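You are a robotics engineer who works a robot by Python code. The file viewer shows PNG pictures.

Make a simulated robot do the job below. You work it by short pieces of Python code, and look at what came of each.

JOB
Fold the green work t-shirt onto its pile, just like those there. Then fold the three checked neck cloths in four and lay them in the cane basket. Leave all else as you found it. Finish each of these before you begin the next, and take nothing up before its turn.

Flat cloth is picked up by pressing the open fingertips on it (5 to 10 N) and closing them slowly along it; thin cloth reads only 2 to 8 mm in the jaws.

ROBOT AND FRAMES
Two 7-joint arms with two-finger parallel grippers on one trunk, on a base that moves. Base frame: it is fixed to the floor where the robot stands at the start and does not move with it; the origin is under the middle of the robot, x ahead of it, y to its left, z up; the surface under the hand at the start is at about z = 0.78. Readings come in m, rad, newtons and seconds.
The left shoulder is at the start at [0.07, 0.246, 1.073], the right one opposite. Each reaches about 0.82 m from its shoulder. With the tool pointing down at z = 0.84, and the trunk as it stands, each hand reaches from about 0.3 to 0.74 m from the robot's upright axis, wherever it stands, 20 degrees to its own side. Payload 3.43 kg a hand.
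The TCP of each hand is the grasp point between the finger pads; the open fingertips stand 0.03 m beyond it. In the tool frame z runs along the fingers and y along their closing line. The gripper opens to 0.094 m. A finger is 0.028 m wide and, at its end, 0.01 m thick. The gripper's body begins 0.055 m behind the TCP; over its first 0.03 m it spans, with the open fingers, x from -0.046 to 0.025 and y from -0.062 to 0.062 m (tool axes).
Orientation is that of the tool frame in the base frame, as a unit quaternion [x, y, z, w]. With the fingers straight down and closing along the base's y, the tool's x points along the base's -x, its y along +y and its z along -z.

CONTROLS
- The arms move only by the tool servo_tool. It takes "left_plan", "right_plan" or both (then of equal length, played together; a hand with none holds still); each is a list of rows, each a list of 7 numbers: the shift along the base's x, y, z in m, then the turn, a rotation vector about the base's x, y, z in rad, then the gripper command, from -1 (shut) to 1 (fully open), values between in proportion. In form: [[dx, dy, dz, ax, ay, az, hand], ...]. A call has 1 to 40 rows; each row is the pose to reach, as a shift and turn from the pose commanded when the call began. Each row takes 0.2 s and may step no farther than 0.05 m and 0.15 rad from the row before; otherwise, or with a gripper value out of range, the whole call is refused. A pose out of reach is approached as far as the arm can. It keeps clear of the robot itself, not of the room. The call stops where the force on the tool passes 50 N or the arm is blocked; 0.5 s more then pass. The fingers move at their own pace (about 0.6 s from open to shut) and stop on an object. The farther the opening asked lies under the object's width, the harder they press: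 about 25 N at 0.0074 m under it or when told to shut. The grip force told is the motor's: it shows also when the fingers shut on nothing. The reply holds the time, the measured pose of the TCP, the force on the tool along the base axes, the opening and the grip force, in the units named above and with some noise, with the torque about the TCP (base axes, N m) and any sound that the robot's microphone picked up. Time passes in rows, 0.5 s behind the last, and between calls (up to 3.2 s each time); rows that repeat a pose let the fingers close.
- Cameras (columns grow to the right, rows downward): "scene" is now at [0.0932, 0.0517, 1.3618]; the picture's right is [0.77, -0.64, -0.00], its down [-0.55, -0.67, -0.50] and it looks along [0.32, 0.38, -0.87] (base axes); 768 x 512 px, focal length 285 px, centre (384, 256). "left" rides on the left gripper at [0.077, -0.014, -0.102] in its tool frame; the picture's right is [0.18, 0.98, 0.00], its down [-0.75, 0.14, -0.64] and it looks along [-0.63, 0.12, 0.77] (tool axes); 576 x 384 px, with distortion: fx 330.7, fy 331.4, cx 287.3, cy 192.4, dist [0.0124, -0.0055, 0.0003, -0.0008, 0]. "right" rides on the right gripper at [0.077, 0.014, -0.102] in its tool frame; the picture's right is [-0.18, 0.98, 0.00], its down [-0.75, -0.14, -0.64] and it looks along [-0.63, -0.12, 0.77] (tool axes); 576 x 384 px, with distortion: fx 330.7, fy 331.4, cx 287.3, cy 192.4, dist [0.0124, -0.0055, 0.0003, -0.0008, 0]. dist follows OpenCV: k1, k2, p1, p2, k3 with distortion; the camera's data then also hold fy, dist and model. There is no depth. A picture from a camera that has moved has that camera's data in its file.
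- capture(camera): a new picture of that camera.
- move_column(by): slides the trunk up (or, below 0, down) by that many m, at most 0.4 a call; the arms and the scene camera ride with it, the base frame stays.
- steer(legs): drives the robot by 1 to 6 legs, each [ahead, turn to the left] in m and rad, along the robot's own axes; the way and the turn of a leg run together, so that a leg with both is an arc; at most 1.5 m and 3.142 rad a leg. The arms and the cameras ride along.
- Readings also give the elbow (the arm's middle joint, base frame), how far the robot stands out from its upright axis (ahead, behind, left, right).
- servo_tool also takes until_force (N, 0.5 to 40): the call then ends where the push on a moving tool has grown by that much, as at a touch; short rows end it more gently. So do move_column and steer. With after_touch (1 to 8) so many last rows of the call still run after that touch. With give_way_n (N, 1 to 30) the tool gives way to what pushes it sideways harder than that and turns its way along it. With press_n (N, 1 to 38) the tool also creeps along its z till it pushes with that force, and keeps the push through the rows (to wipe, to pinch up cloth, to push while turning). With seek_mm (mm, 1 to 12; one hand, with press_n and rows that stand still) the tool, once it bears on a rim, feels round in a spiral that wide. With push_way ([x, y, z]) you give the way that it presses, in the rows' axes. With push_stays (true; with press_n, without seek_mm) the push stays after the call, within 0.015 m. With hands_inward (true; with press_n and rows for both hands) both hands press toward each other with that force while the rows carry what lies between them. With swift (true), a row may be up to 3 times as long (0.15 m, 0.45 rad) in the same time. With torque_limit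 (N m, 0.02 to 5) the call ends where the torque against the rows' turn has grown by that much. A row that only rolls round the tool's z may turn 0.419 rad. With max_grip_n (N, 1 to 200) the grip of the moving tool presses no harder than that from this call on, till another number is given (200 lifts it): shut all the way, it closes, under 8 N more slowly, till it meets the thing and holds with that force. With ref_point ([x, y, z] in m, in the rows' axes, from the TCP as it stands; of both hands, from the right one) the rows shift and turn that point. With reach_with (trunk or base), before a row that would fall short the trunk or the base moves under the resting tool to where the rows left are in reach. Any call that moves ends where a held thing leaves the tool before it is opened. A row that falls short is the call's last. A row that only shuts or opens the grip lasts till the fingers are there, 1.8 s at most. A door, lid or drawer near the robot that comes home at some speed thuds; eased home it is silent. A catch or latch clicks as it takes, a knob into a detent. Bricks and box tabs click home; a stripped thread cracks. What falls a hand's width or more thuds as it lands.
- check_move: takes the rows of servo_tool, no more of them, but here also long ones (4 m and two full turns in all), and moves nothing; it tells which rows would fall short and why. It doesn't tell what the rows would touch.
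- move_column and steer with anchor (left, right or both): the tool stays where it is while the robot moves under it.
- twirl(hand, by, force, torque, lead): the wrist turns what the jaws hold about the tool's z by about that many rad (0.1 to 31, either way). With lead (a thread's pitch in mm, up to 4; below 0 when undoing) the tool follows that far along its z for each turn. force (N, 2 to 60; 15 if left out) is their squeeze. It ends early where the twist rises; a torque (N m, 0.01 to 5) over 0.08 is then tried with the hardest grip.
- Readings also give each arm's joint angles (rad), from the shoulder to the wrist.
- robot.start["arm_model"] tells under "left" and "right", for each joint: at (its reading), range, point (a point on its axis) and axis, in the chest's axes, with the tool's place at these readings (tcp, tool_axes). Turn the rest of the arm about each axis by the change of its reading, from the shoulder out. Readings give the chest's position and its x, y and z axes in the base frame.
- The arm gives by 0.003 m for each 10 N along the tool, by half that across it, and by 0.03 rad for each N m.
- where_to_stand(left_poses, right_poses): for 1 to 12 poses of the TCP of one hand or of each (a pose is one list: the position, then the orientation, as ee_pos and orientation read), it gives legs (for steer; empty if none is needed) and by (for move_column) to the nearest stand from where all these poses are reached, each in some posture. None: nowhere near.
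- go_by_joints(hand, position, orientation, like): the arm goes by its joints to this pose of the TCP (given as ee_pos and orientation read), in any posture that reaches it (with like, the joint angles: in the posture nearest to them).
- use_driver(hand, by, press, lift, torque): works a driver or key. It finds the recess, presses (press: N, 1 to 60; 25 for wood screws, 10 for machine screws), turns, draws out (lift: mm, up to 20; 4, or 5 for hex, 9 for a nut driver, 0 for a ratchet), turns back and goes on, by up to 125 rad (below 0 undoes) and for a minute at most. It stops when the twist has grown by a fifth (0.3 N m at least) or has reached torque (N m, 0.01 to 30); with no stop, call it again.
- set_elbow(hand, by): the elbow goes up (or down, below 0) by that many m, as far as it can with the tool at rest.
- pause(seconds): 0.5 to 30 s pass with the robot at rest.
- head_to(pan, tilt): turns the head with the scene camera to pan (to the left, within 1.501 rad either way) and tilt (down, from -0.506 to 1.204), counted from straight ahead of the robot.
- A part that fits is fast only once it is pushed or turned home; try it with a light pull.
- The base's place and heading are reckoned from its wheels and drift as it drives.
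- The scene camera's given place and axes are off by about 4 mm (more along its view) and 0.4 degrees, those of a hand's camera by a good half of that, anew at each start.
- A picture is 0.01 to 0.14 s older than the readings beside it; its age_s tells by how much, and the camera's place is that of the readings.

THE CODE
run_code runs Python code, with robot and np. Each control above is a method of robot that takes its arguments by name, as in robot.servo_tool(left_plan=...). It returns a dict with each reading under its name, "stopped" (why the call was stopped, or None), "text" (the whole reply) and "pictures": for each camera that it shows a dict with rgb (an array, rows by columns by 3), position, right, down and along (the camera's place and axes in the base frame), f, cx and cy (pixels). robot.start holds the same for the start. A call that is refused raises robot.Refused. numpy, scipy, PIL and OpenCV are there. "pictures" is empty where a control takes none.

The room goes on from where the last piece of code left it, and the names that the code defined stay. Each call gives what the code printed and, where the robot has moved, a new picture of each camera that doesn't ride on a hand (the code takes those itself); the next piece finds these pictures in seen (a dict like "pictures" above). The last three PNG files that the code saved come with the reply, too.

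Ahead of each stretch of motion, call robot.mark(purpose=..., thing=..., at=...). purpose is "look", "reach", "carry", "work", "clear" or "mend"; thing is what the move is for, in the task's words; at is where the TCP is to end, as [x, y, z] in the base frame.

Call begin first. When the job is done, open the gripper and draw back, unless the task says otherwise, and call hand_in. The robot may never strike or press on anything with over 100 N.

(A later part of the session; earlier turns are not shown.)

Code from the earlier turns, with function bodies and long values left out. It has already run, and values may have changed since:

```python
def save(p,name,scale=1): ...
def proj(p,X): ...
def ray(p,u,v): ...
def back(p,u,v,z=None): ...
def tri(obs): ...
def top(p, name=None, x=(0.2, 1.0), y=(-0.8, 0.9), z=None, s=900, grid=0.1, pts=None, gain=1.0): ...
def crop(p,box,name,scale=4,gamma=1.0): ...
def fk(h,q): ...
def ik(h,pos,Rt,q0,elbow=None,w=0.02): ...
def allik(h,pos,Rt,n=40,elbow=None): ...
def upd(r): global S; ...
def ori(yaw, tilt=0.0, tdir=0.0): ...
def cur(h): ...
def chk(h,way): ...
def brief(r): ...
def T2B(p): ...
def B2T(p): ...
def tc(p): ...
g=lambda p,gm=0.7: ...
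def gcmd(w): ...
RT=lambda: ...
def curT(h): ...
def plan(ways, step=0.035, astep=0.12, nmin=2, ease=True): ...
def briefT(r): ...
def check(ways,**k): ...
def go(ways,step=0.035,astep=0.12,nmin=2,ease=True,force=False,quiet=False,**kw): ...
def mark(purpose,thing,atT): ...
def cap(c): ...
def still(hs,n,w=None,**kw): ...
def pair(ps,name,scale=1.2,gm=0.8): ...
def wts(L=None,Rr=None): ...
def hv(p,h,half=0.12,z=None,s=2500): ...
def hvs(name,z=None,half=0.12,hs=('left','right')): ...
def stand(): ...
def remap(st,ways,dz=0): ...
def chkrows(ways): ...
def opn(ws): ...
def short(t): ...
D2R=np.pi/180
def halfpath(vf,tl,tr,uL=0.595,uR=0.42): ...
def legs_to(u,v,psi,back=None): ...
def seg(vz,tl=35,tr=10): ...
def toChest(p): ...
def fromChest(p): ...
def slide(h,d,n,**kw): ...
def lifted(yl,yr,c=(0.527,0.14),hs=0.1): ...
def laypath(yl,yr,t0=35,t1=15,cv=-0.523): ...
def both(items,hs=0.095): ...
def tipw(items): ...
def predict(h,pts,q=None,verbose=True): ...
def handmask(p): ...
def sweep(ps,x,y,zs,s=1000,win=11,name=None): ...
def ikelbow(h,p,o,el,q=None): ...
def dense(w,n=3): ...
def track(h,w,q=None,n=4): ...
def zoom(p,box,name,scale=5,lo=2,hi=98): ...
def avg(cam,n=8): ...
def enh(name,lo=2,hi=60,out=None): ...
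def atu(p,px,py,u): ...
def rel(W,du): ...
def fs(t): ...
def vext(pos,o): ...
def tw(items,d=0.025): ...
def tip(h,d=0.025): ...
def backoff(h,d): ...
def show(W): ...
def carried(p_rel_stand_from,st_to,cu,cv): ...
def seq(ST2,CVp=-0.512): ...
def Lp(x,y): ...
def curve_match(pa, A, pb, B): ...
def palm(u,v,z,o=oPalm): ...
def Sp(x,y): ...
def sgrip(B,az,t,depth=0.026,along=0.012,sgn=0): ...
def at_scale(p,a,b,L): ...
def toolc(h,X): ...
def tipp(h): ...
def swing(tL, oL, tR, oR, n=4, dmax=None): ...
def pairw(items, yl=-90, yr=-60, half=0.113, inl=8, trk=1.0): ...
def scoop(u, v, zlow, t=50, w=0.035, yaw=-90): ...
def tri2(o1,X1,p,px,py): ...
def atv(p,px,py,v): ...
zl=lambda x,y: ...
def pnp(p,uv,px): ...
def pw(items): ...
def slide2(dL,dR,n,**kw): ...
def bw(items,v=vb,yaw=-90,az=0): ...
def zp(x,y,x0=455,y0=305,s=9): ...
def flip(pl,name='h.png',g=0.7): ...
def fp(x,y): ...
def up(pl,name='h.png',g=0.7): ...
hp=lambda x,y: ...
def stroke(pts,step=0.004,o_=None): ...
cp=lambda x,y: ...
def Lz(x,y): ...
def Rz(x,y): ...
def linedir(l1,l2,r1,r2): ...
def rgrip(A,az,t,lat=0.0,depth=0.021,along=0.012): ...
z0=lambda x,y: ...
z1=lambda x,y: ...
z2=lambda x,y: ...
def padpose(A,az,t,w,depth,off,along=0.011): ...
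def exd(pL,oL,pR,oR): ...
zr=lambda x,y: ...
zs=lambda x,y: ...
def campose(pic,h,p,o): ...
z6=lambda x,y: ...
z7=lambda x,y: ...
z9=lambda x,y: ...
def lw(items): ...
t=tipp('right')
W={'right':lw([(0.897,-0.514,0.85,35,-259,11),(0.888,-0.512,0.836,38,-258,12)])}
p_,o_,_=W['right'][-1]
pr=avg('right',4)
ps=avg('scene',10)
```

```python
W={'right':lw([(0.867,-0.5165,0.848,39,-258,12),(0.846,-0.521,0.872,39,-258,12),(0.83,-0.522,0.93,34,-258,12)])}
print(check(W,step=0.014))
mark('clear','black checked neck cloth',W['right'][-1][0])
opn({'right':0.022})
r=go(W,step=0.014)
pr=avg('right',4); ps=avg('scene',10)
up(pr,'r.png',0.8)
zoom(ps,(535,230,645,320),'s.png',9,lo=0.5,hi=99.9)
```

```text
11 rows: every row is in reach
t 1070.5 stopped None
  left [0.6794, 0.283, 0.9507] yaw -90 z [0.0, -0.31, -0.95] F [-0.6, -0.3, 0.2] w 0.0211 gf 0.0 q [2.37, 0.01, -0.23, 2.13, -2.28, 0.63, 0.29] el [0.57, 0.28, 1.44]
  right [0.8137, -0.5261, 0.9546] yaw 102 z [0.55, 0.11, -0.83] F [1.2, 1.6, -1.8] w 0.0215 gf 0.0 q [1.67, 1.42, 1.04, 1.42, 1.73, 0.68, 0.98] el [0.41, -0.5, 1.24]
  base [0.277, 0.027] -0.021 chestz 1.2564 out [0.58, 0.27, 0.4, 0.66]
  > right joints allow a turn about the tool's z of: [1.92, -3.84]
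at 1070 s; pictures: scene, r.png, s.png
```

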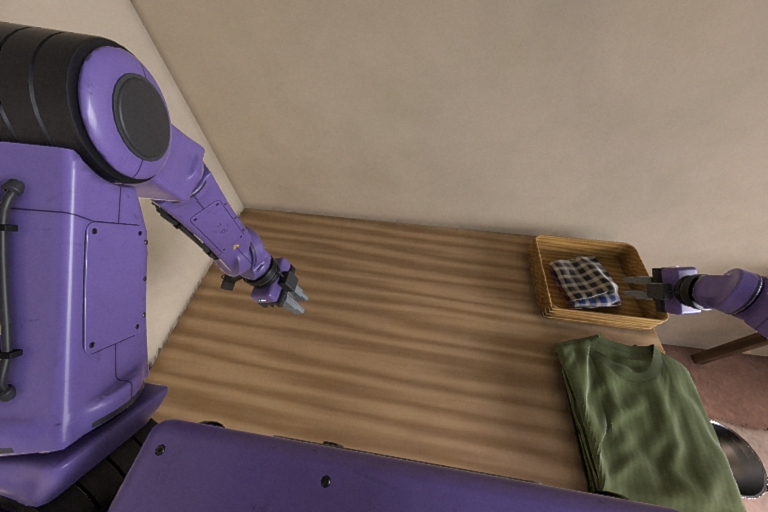

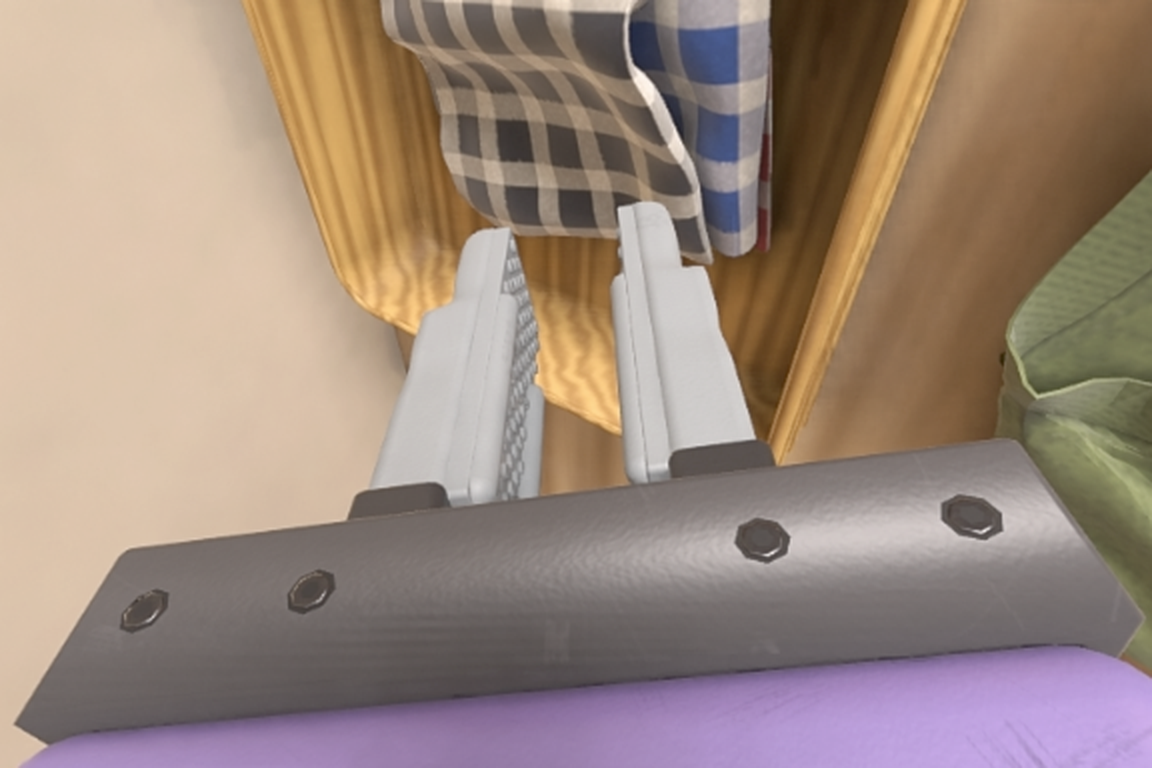

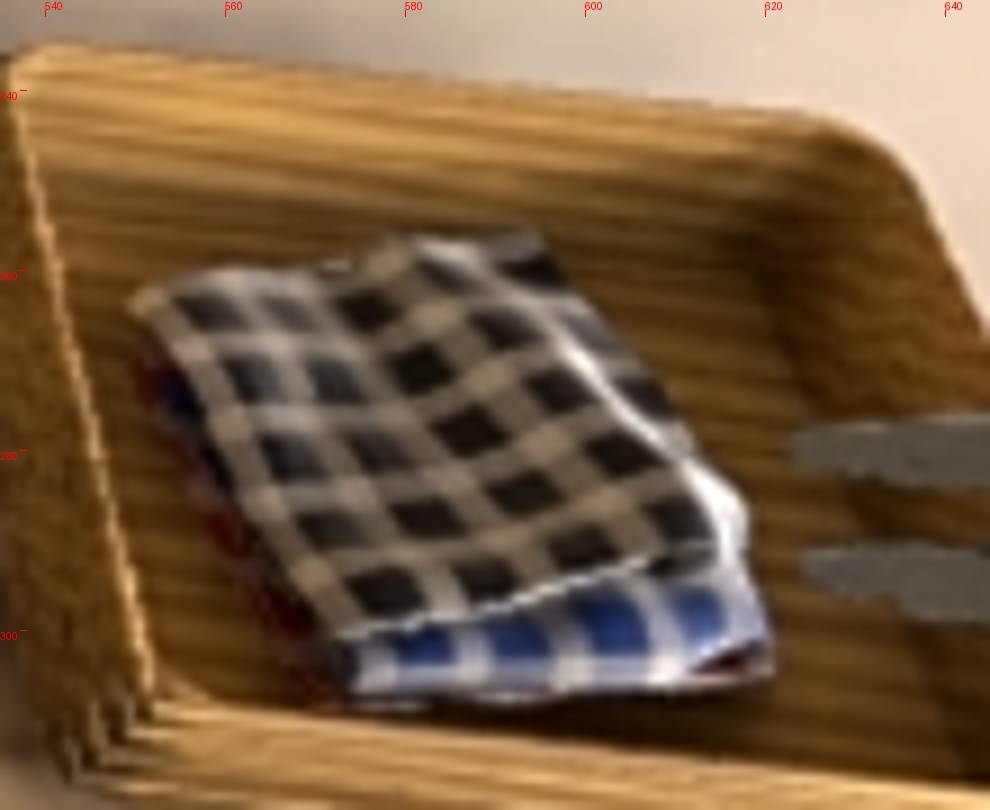

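```python
pr=avg('right',8);ps=avg('scene',16)
zoom(pr,(170,0,400,150),'r.png',4.5,lo=0,hi=100)
zoom(ps,(542,245,627,312),'s.png',12,lo=0.5,hi=99.9)
top(ps,'t2.png',x=(0.78,1.08),y=(-0.66,-0.36),z=0.825,s=3000,grid=0.02)
print(pr['position'])
```

```text
[ 0.763 -0.615  1.032]
at 1070 s; pictures: r.png, s.png, t2.png
```

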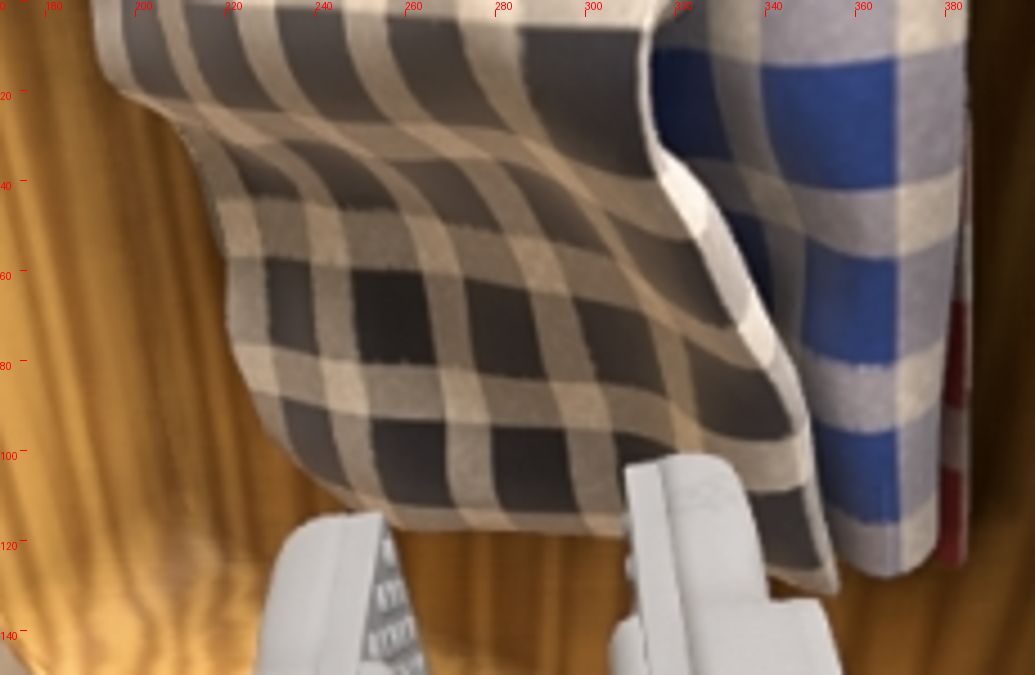

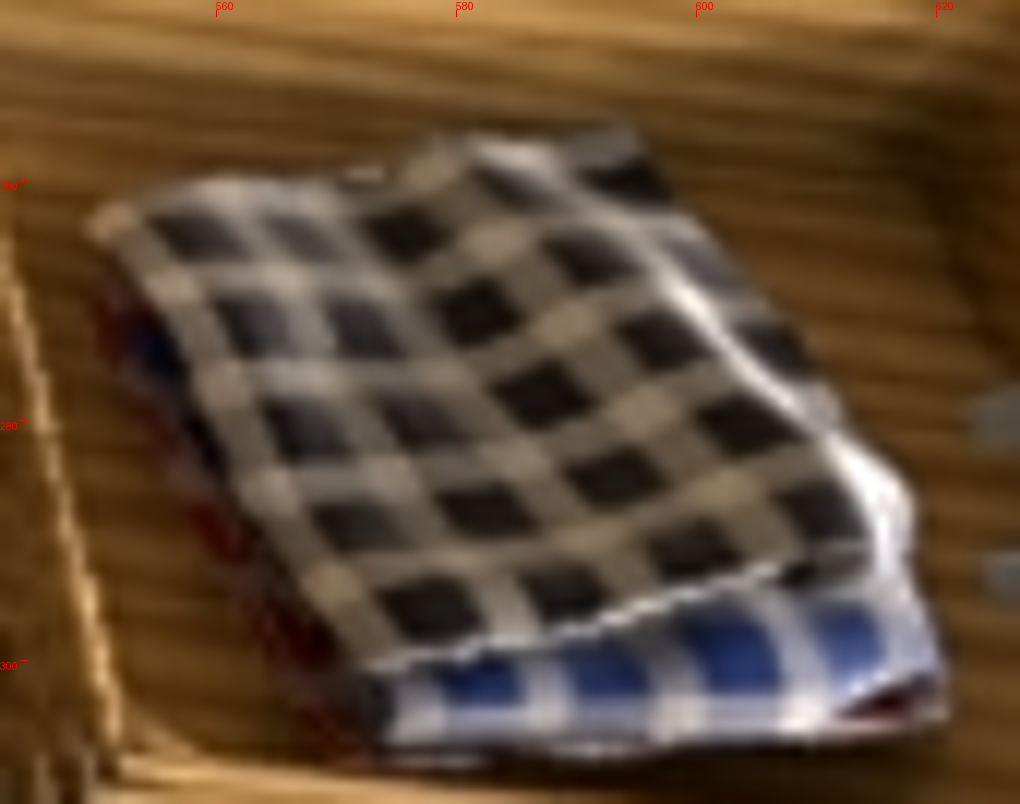

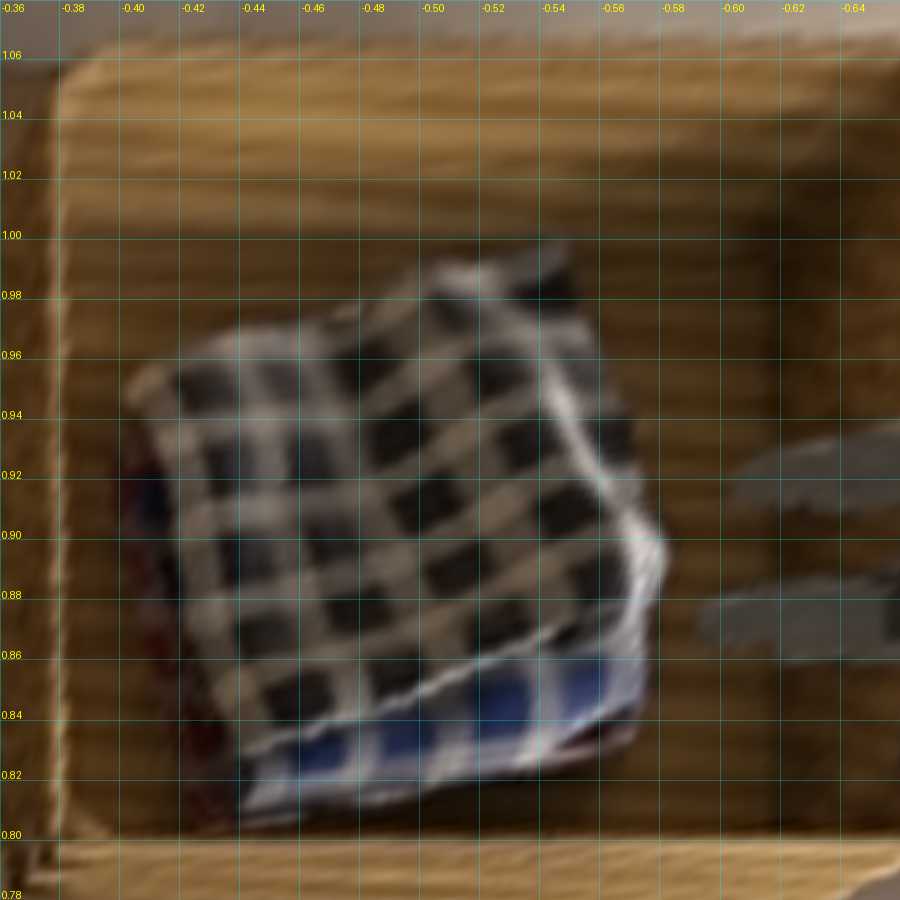

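```python
zr=lambda x,y:zp(x,y,170,0,4.5);zs=lambda x,y:zp(x,y,542,245,12)
Rr=[[(805,530),(650,450),(525,468),(408,465),(305,455)],[(745,385),(610,345),(503,330),(392,315),(288,300)],[(680,275),(560,215),(455,190),(345,178),(255,172)],[(585,100),(455,80),(322,65),(220,55),(150,50)]]
Ss=[[(425,605),(355,520),(302,430),(255,325),(195,235)],[(560,590),(485,510),(420,420),(360,325),(298,235)],[(695,545),(615,475),(542,393),(475,312),(405,232)],[(820,510),(745,425),(662,338),(590,260),(520,190)]]
for c in range(4):
    print('c',c+1,[ (lambda X,res:(X.round(3).tolist(),round(res[0],4)))(*tri([(pr,*zr(*a)),(ps,*zs(*b))])) for a,b in zip(Rr[c],Ss[c])])
print('fold left corner',tri([(pr,*zr(835,592)),(ps,*zs(368,668))]))
print('blue fold',[tri([(pr,*zr(*a)),(ps,*zs(*b))])[0] for a,b in [((860,475),(480,680)),((850,310),(610,665)),((830,125),(735,645))]])
```

```text
c 1 [([0.85, -0.462, 0.818], 0.0033), ([0.885, -0.461, 0.805], 0.0006), ([0.909, -0.452, 0.809], 0.0023), ([0.937, -0.445, 0.813], 0.002), ([0.966, -0.437, 0.811], 0.003)]
c 2 [([0.858, -0.491, 0.824], 0.0001), ([0.887, -0.486, 0.815], 0.002), ([0.914, -0.48, 0.811], 0.0013), ([0.943, -0.474, 0.808], 0.0011), ([0.974, -0.468, 0.804], 0.0017)]
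c 3 [([0.864, -0.514, 0.84], 0.0007), ([0.893, -0.512, 0.826], 0.0006), ([0.92, -0.507, 0.818], 0.0003), ([0.948, -0.502, 0.812], 0.0012), ([0.977, -0.495, 0.806], 0.0014)]
c 4 [([0.874, -0.54, 0.849], 0.0009), ([0.901, -0.535, 0.842], 0.0009), ([0.931, -0.53, 0.834], 0.0021), ([0.959, -0.525, 0.827], 0.0027), ([0.985, -0.519, 0.819], 0.0022)]
fold left corner (array([ 0.84 , -0.449,  0.811]), [0.001368898973792565, 0.0013688989737926302])
blue fold [array([ 0.84 , -0.474,  0.812]), array([ 0.845, -0.504,  0.815]), array([ 0.851, -0.531,  0.819])]
at 1070 s; pictures: none, as the robot has not moved
```

```python
W={'right':lw([(0.84,-0.555,0.985,30,-258,12)])}
W['right']=[(p,o,0.03) for p,o,w in W['right']]
print(check(W,step=0.022))
mark('clear','black checked neck cloth',W['right'][-1][0])
pr_a=pr
r=go(W,step=0.022)
pr=avg('right',8); ps=avg('scene',10)
up(pr,'r.png',0.8)
zoom(pr,(190,0,400,150),'r2.png',5,lo=0,hi=100)
top(pr,'t1.png',x=(0.78,1.08),y=(-0.66,-0.36),z=0.82,s=3000,grid=0.02)
```

```text
5 rows: every row is in reach
t 1072.1 stopped None
  left [0.6795, 0.283, 0.9507] yaw -90 z [0.0, -0.31, -0.95] F [-0.7, -0.2, 0.0] w 0.0211 gf 0.1 q [2.37, 0.01, -0.23, 2.13, -2.28, 0.63, 0.29] el [0.57, 0.28, 1.44]
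  right [0.8253, -0.5581, 1.0117] yaw 102 z [0.49, 0.1, -0.86] F [0.6, 0.9, -1.4] w 0.0296 gf 0.1 q [1.78, 1.39, 1.08, 1.29, 1.67, 0.96, 0.84] el [0.42, -0.5, 1.25]
  base [0.277, 0.027] -0.021 chestz 1.2564 out [0.6, 0.27, 0.4, 0.69]
  > right joints allow a turn about the tool's z of: [2.094, -3.84]
at 1072 s; pictures: scene, r.png, r2.png, t1.png
```

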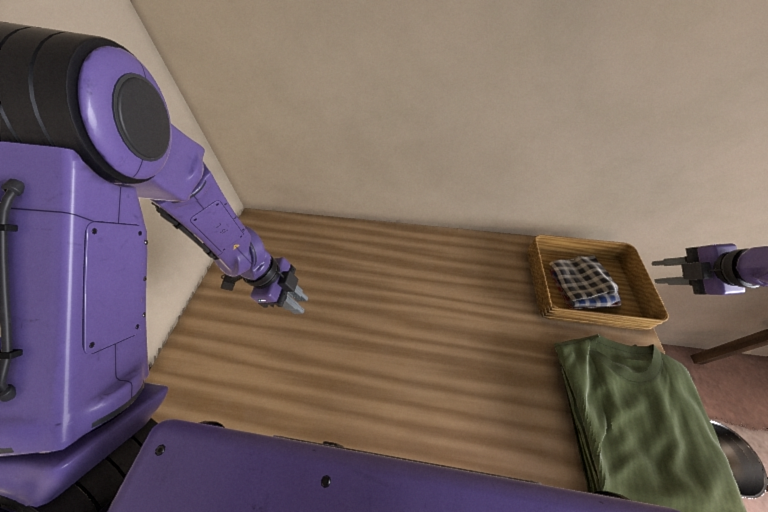

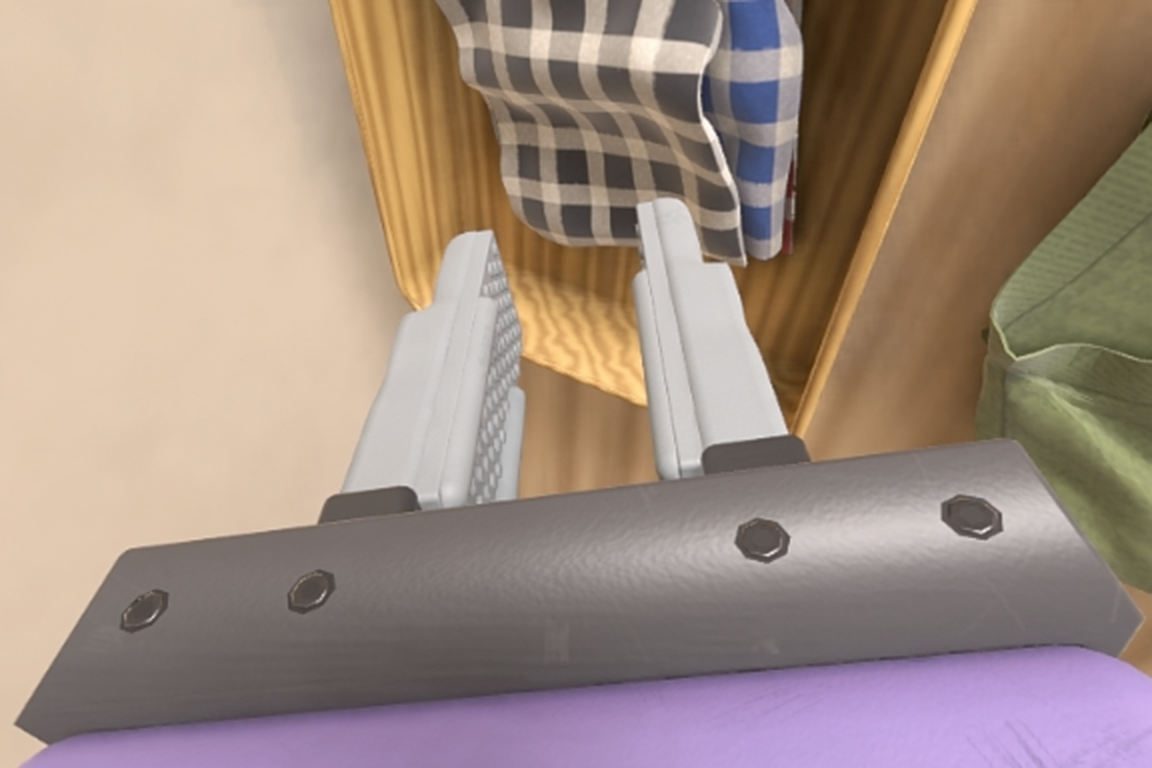

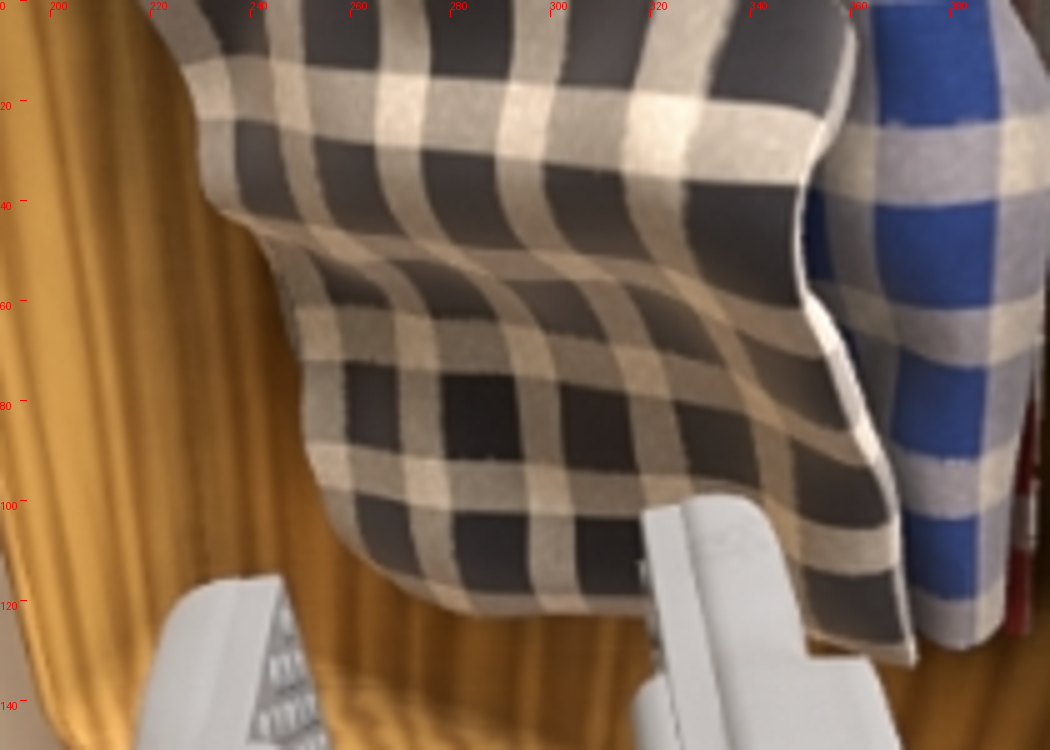

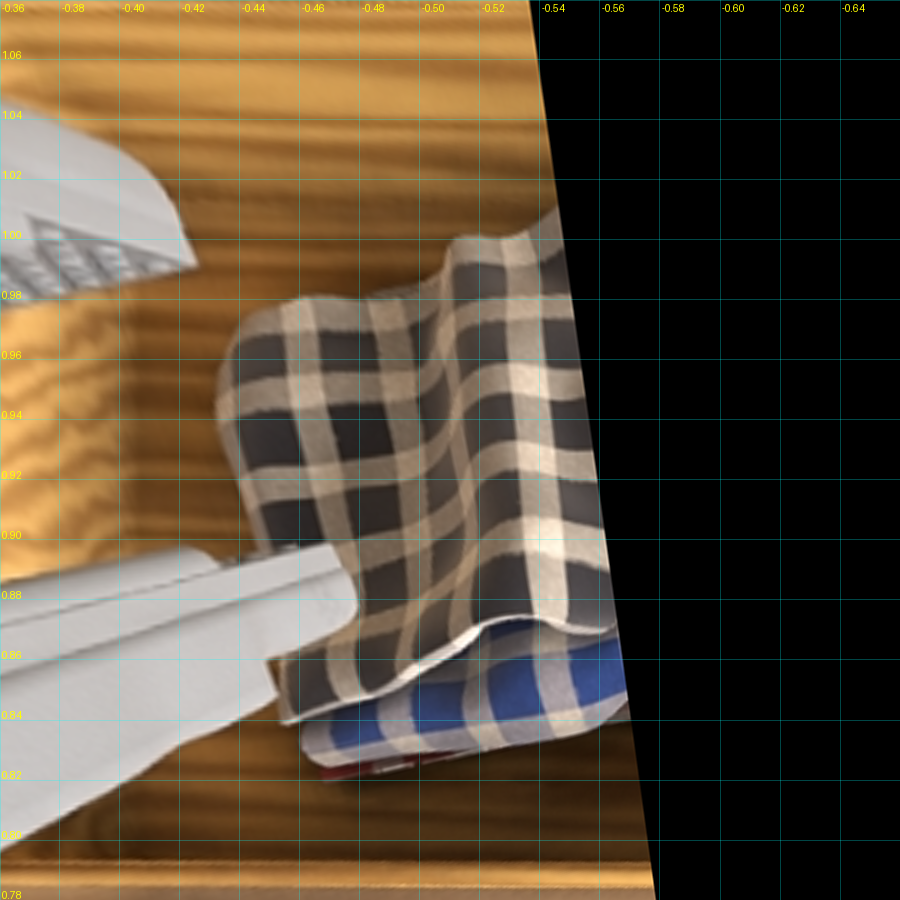

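```python
W={'right':[(p,o,w) for (p,o,_),w in zip(lw([(0.872,-0.54,0.90,22,-257,13),(0.881,-0.539,0.858,20,-256,14)]),(0.008,0.004))]}
W2={'right':lw([(0.883,-0.547,0.823,20,-256,14)])}
print(check({'right':W['right']+W2['right']},step=0.02))
mark('work','black checked neck cloth',W2['right'][-1][0])
r=go(W,step=0.025,quiet=True)
r=go(W2,step=0.008,until_force=4)
pr1=avg('right',2); up(pr1,'r1.png',0.8)
mark('clear','black checked neck cloth',(0.84,-0.58,0.99))
W3={'right':[(p,o,w) for (p,o,_),w in zip(lw([(0.88,-0.548,0.865,20,-256,14),(0.852,-0.582,0.965,24,-257,13)]),(0.004,0.04))]}
r=go(W3,step=0.02)
pr=avg('right',8); ps=avg('scene',12)
up(pr,'r.png',0.8)
zoom(ps,(542,245,627,312),'s.png',12,lo=0.5,hi=99.9)
```

```text
11 rows: every row is in reach
t 1077.5 stopped None
  left [0.6794, 0.2831, 0.9507] yaw -90 z [0.0, -0.31, -0.95] F [-0.8, -0.3, 0.4] w 0.0211 gf 0.2 q [2.37, 0.01, -0.23, 2.13, -2.28, 0.63, 0.29] el [0.57, 0.28, 1.44]
  right [0.873, -0.5488, 0.8514] yaw 104 z [0.33, 0.09, -0.94] F [0.3, 1.4, 0.7] w 0.0033 gf 0.1 q [1.21, 0.75, 1.2, 0.37, 2.1, 1.02, 0.4] el [0.55, -0.4, 1.16]
  base [0.277, 0.027] -0.021 chestz 1.2564 out [0.64, 0.27, 0.4, 0.68]
  > right joints allow a turn about the tool's z of: [2.618, -3.491]
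t 1080.4 stopped None
  left [0.6794, 0.283, 0.9507] yaw -90 z [0.0, -0.31, -0.95] F [-0.9, -0.4, 0.4] w 0.0211 gf 0.1 q [2.37, 0.01, -0.23, 2.13, -2.28, 0.63, 0.29] el [0.57, 0.28, 1.44]
  right [0.8405, -0.5854, 0.9923] yaw 103 z [0.4, 0.08, -0.91] F [0.9, 0.9, -1.4] w 0.0407 gf 0.0 q [1.7, 1.21, 1.05, 1.0, 1.79, 1.06, 0.66] el [0.46, -0.48, 1.25]
  base [0.277, 0.027] -0.021 chestz 1.2564 out [0.62, 0.27, 0.4, 0.72]
  > right joints allow a turn about the tool's z of: [2.269, -3.665]
at 1080 s; pictures: scene, r1.png, r.png, s.png
```

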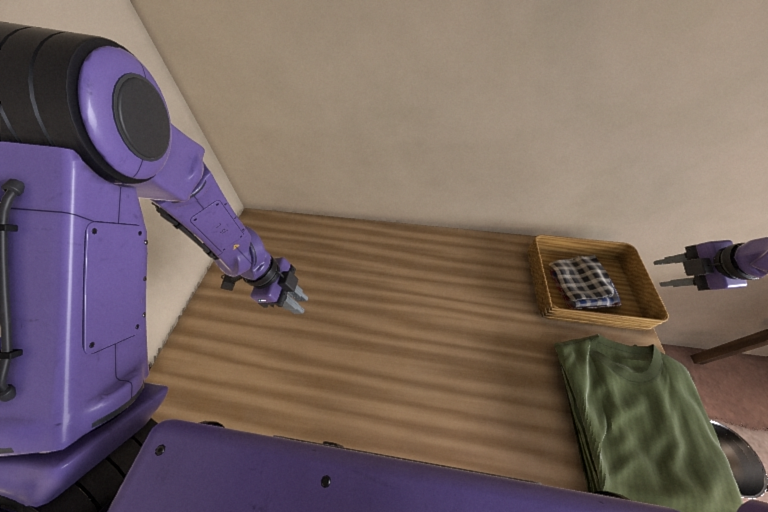

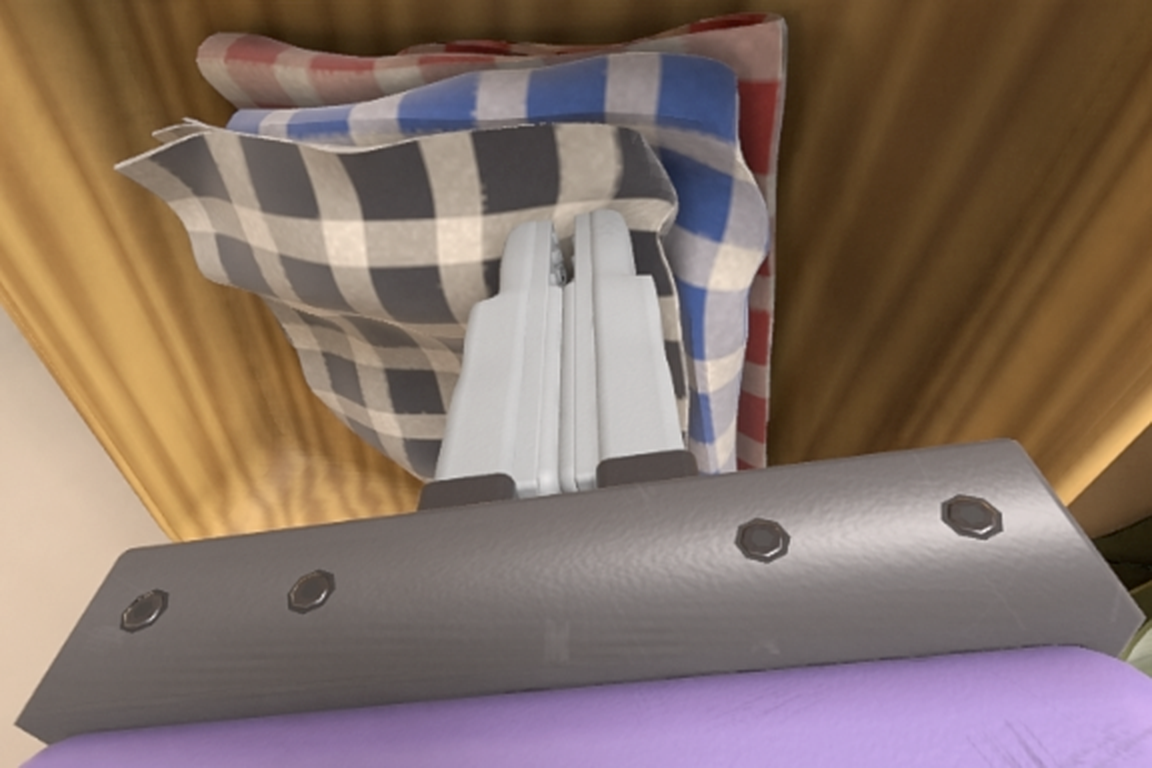

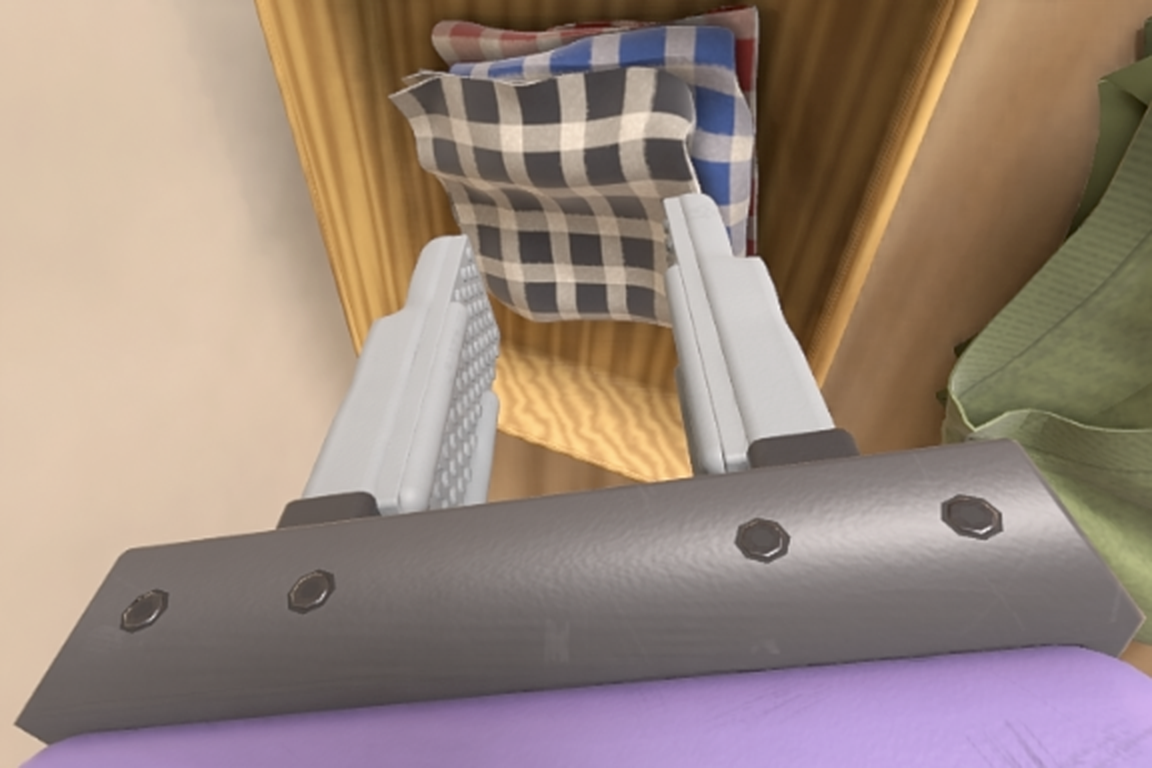

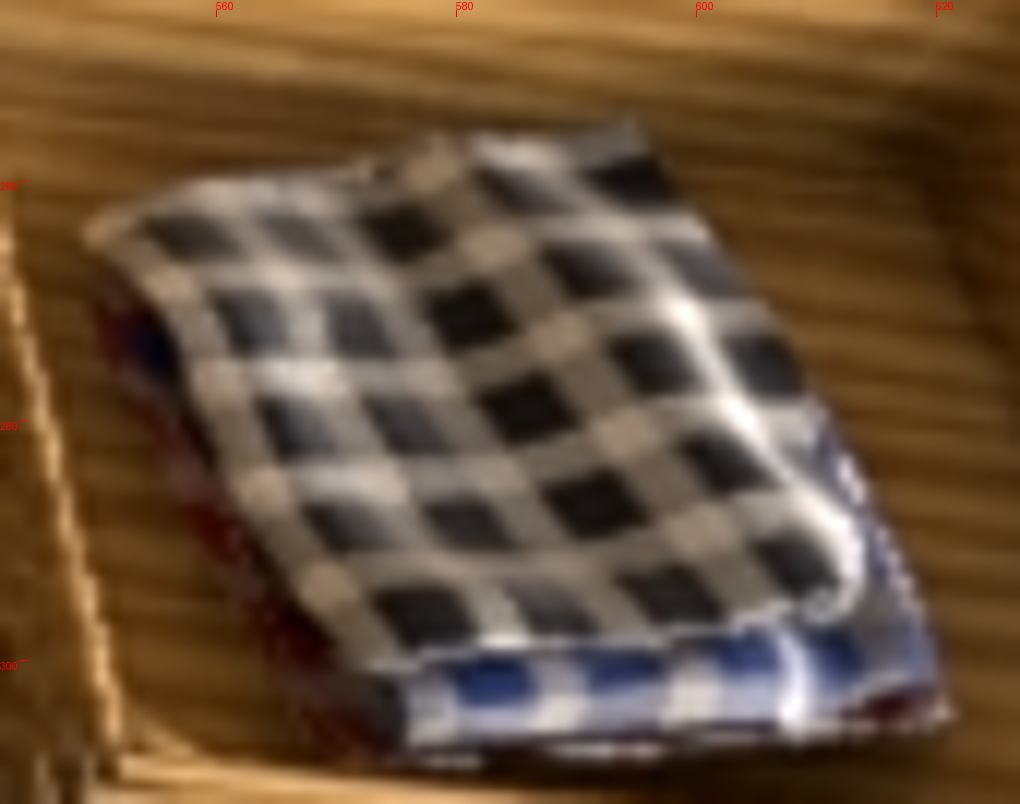

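```python
zs=lambda x,y:zp(x,y,542,245,12)
for n,a,b in [('r1c4',(668,157),(795,565)),('r2c4',(603,165),(725,462)),('r3c4',(541,167),(652,362)),('r5c5',(425,100),(632,180)),('r3c2',(553,247),(405,425))]:
    X,res=tri([(pr,*hp(*a)),(ps,*zs(*b))]);print(n,X,round(res[0],4))
W={'left':[((0.64,0.285,1.0),ori(-90*D2R,16*D2R,-90*D2R),0.09)],'right':[((0.77,-0.53,1.07),ori(-255*D2R,20*D2R,13*D2R),0.09)]}
print(check(W,step=0.025))
mark('clear','the folded things',W['right'][0][0])
r=go(W,step=0.025)
ps=avg('scene',12);pr=avg('right',3)
zoom(ps,(510,225,768,512),'s.png',3.5,lo=0.2,hi=99.9)
up(pr,'r.png',0.8)
top(ps,'t2.png',x=(0.3,1.12),y=(-0.75,-0.25),z=0.85,s=1100,grid=0.05)
```

```text
r1c4 [ 0.871 -0.546  0.827] 0.0
r2c4 [ 0.898 -0.538  0.828] 0.0006
r3c4 [ 0.928 -0.53   0.827] 0.0014
r5c5 [ 0.99  -0.547  0.821] 0.0016
r3c2 [ 0.923 -0.479  0.808] 0.0087
7 rows: every row is in reach
t 1083.2 stopped None
  left [0.6403, 0.2847, 1.0] yaw -90 z [0.0, -0.28, -0.96] F [-0.8, -0.4, -0.2] w 0.0899 gf 0.1 q [2.59, -0.08, -0.27, 2.33, -2.32, 0.68, 0.29] el [0.53, 0.25, 1.48]
  right [0.77, -0.5293, 1.0697] yaw 105 z [0.34, 0.08, -0.94] F [0.4, 0.7, -1.2] w 0.0899 gf 0.1 q [2.06, 1.55, 1.04, 1.56, 1.27, 1.41, 0.88] el [0.37, -0.51, 1.25]
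  base [0.277, 0.027] -0.021 chestz 1.2564 out [0.57, 0.27, 0.4, 0.66]
  > left joints allow a turn about the tool's z of: [3.84, -0.873]
  > right joints allow a turn about the tool's z of: [2.094, -3.84]
at 1083 s; pictures: scene, s.png, r.png, t2.png
```

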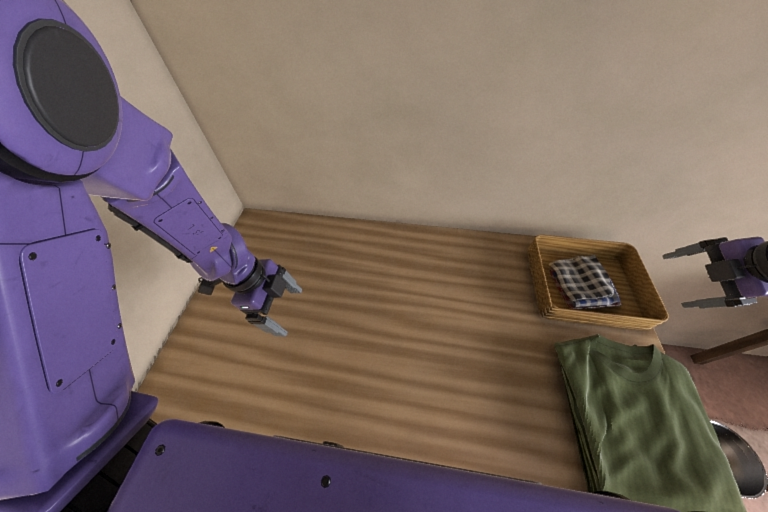

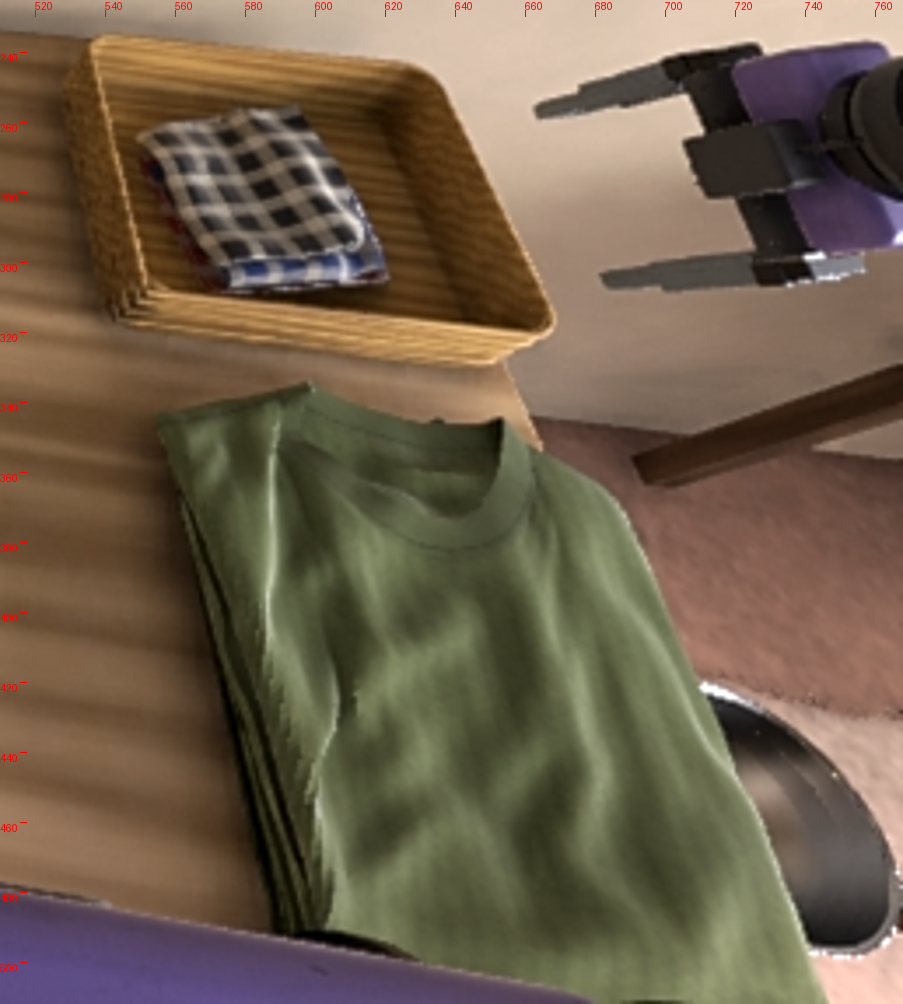

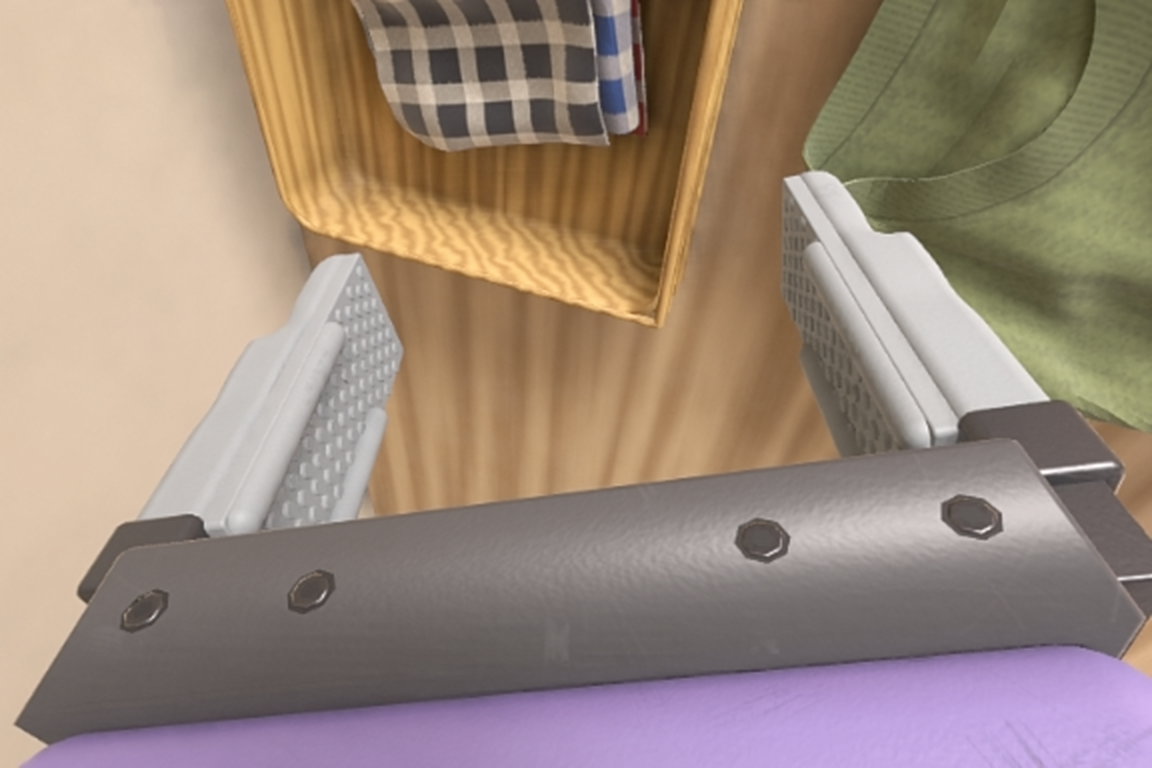

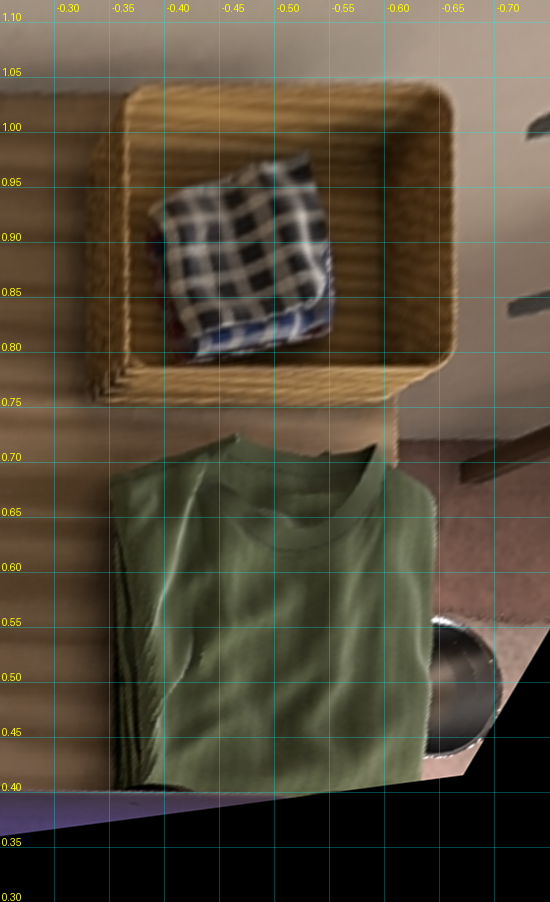

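Request:
hand_in()

```text
Handed in.
```

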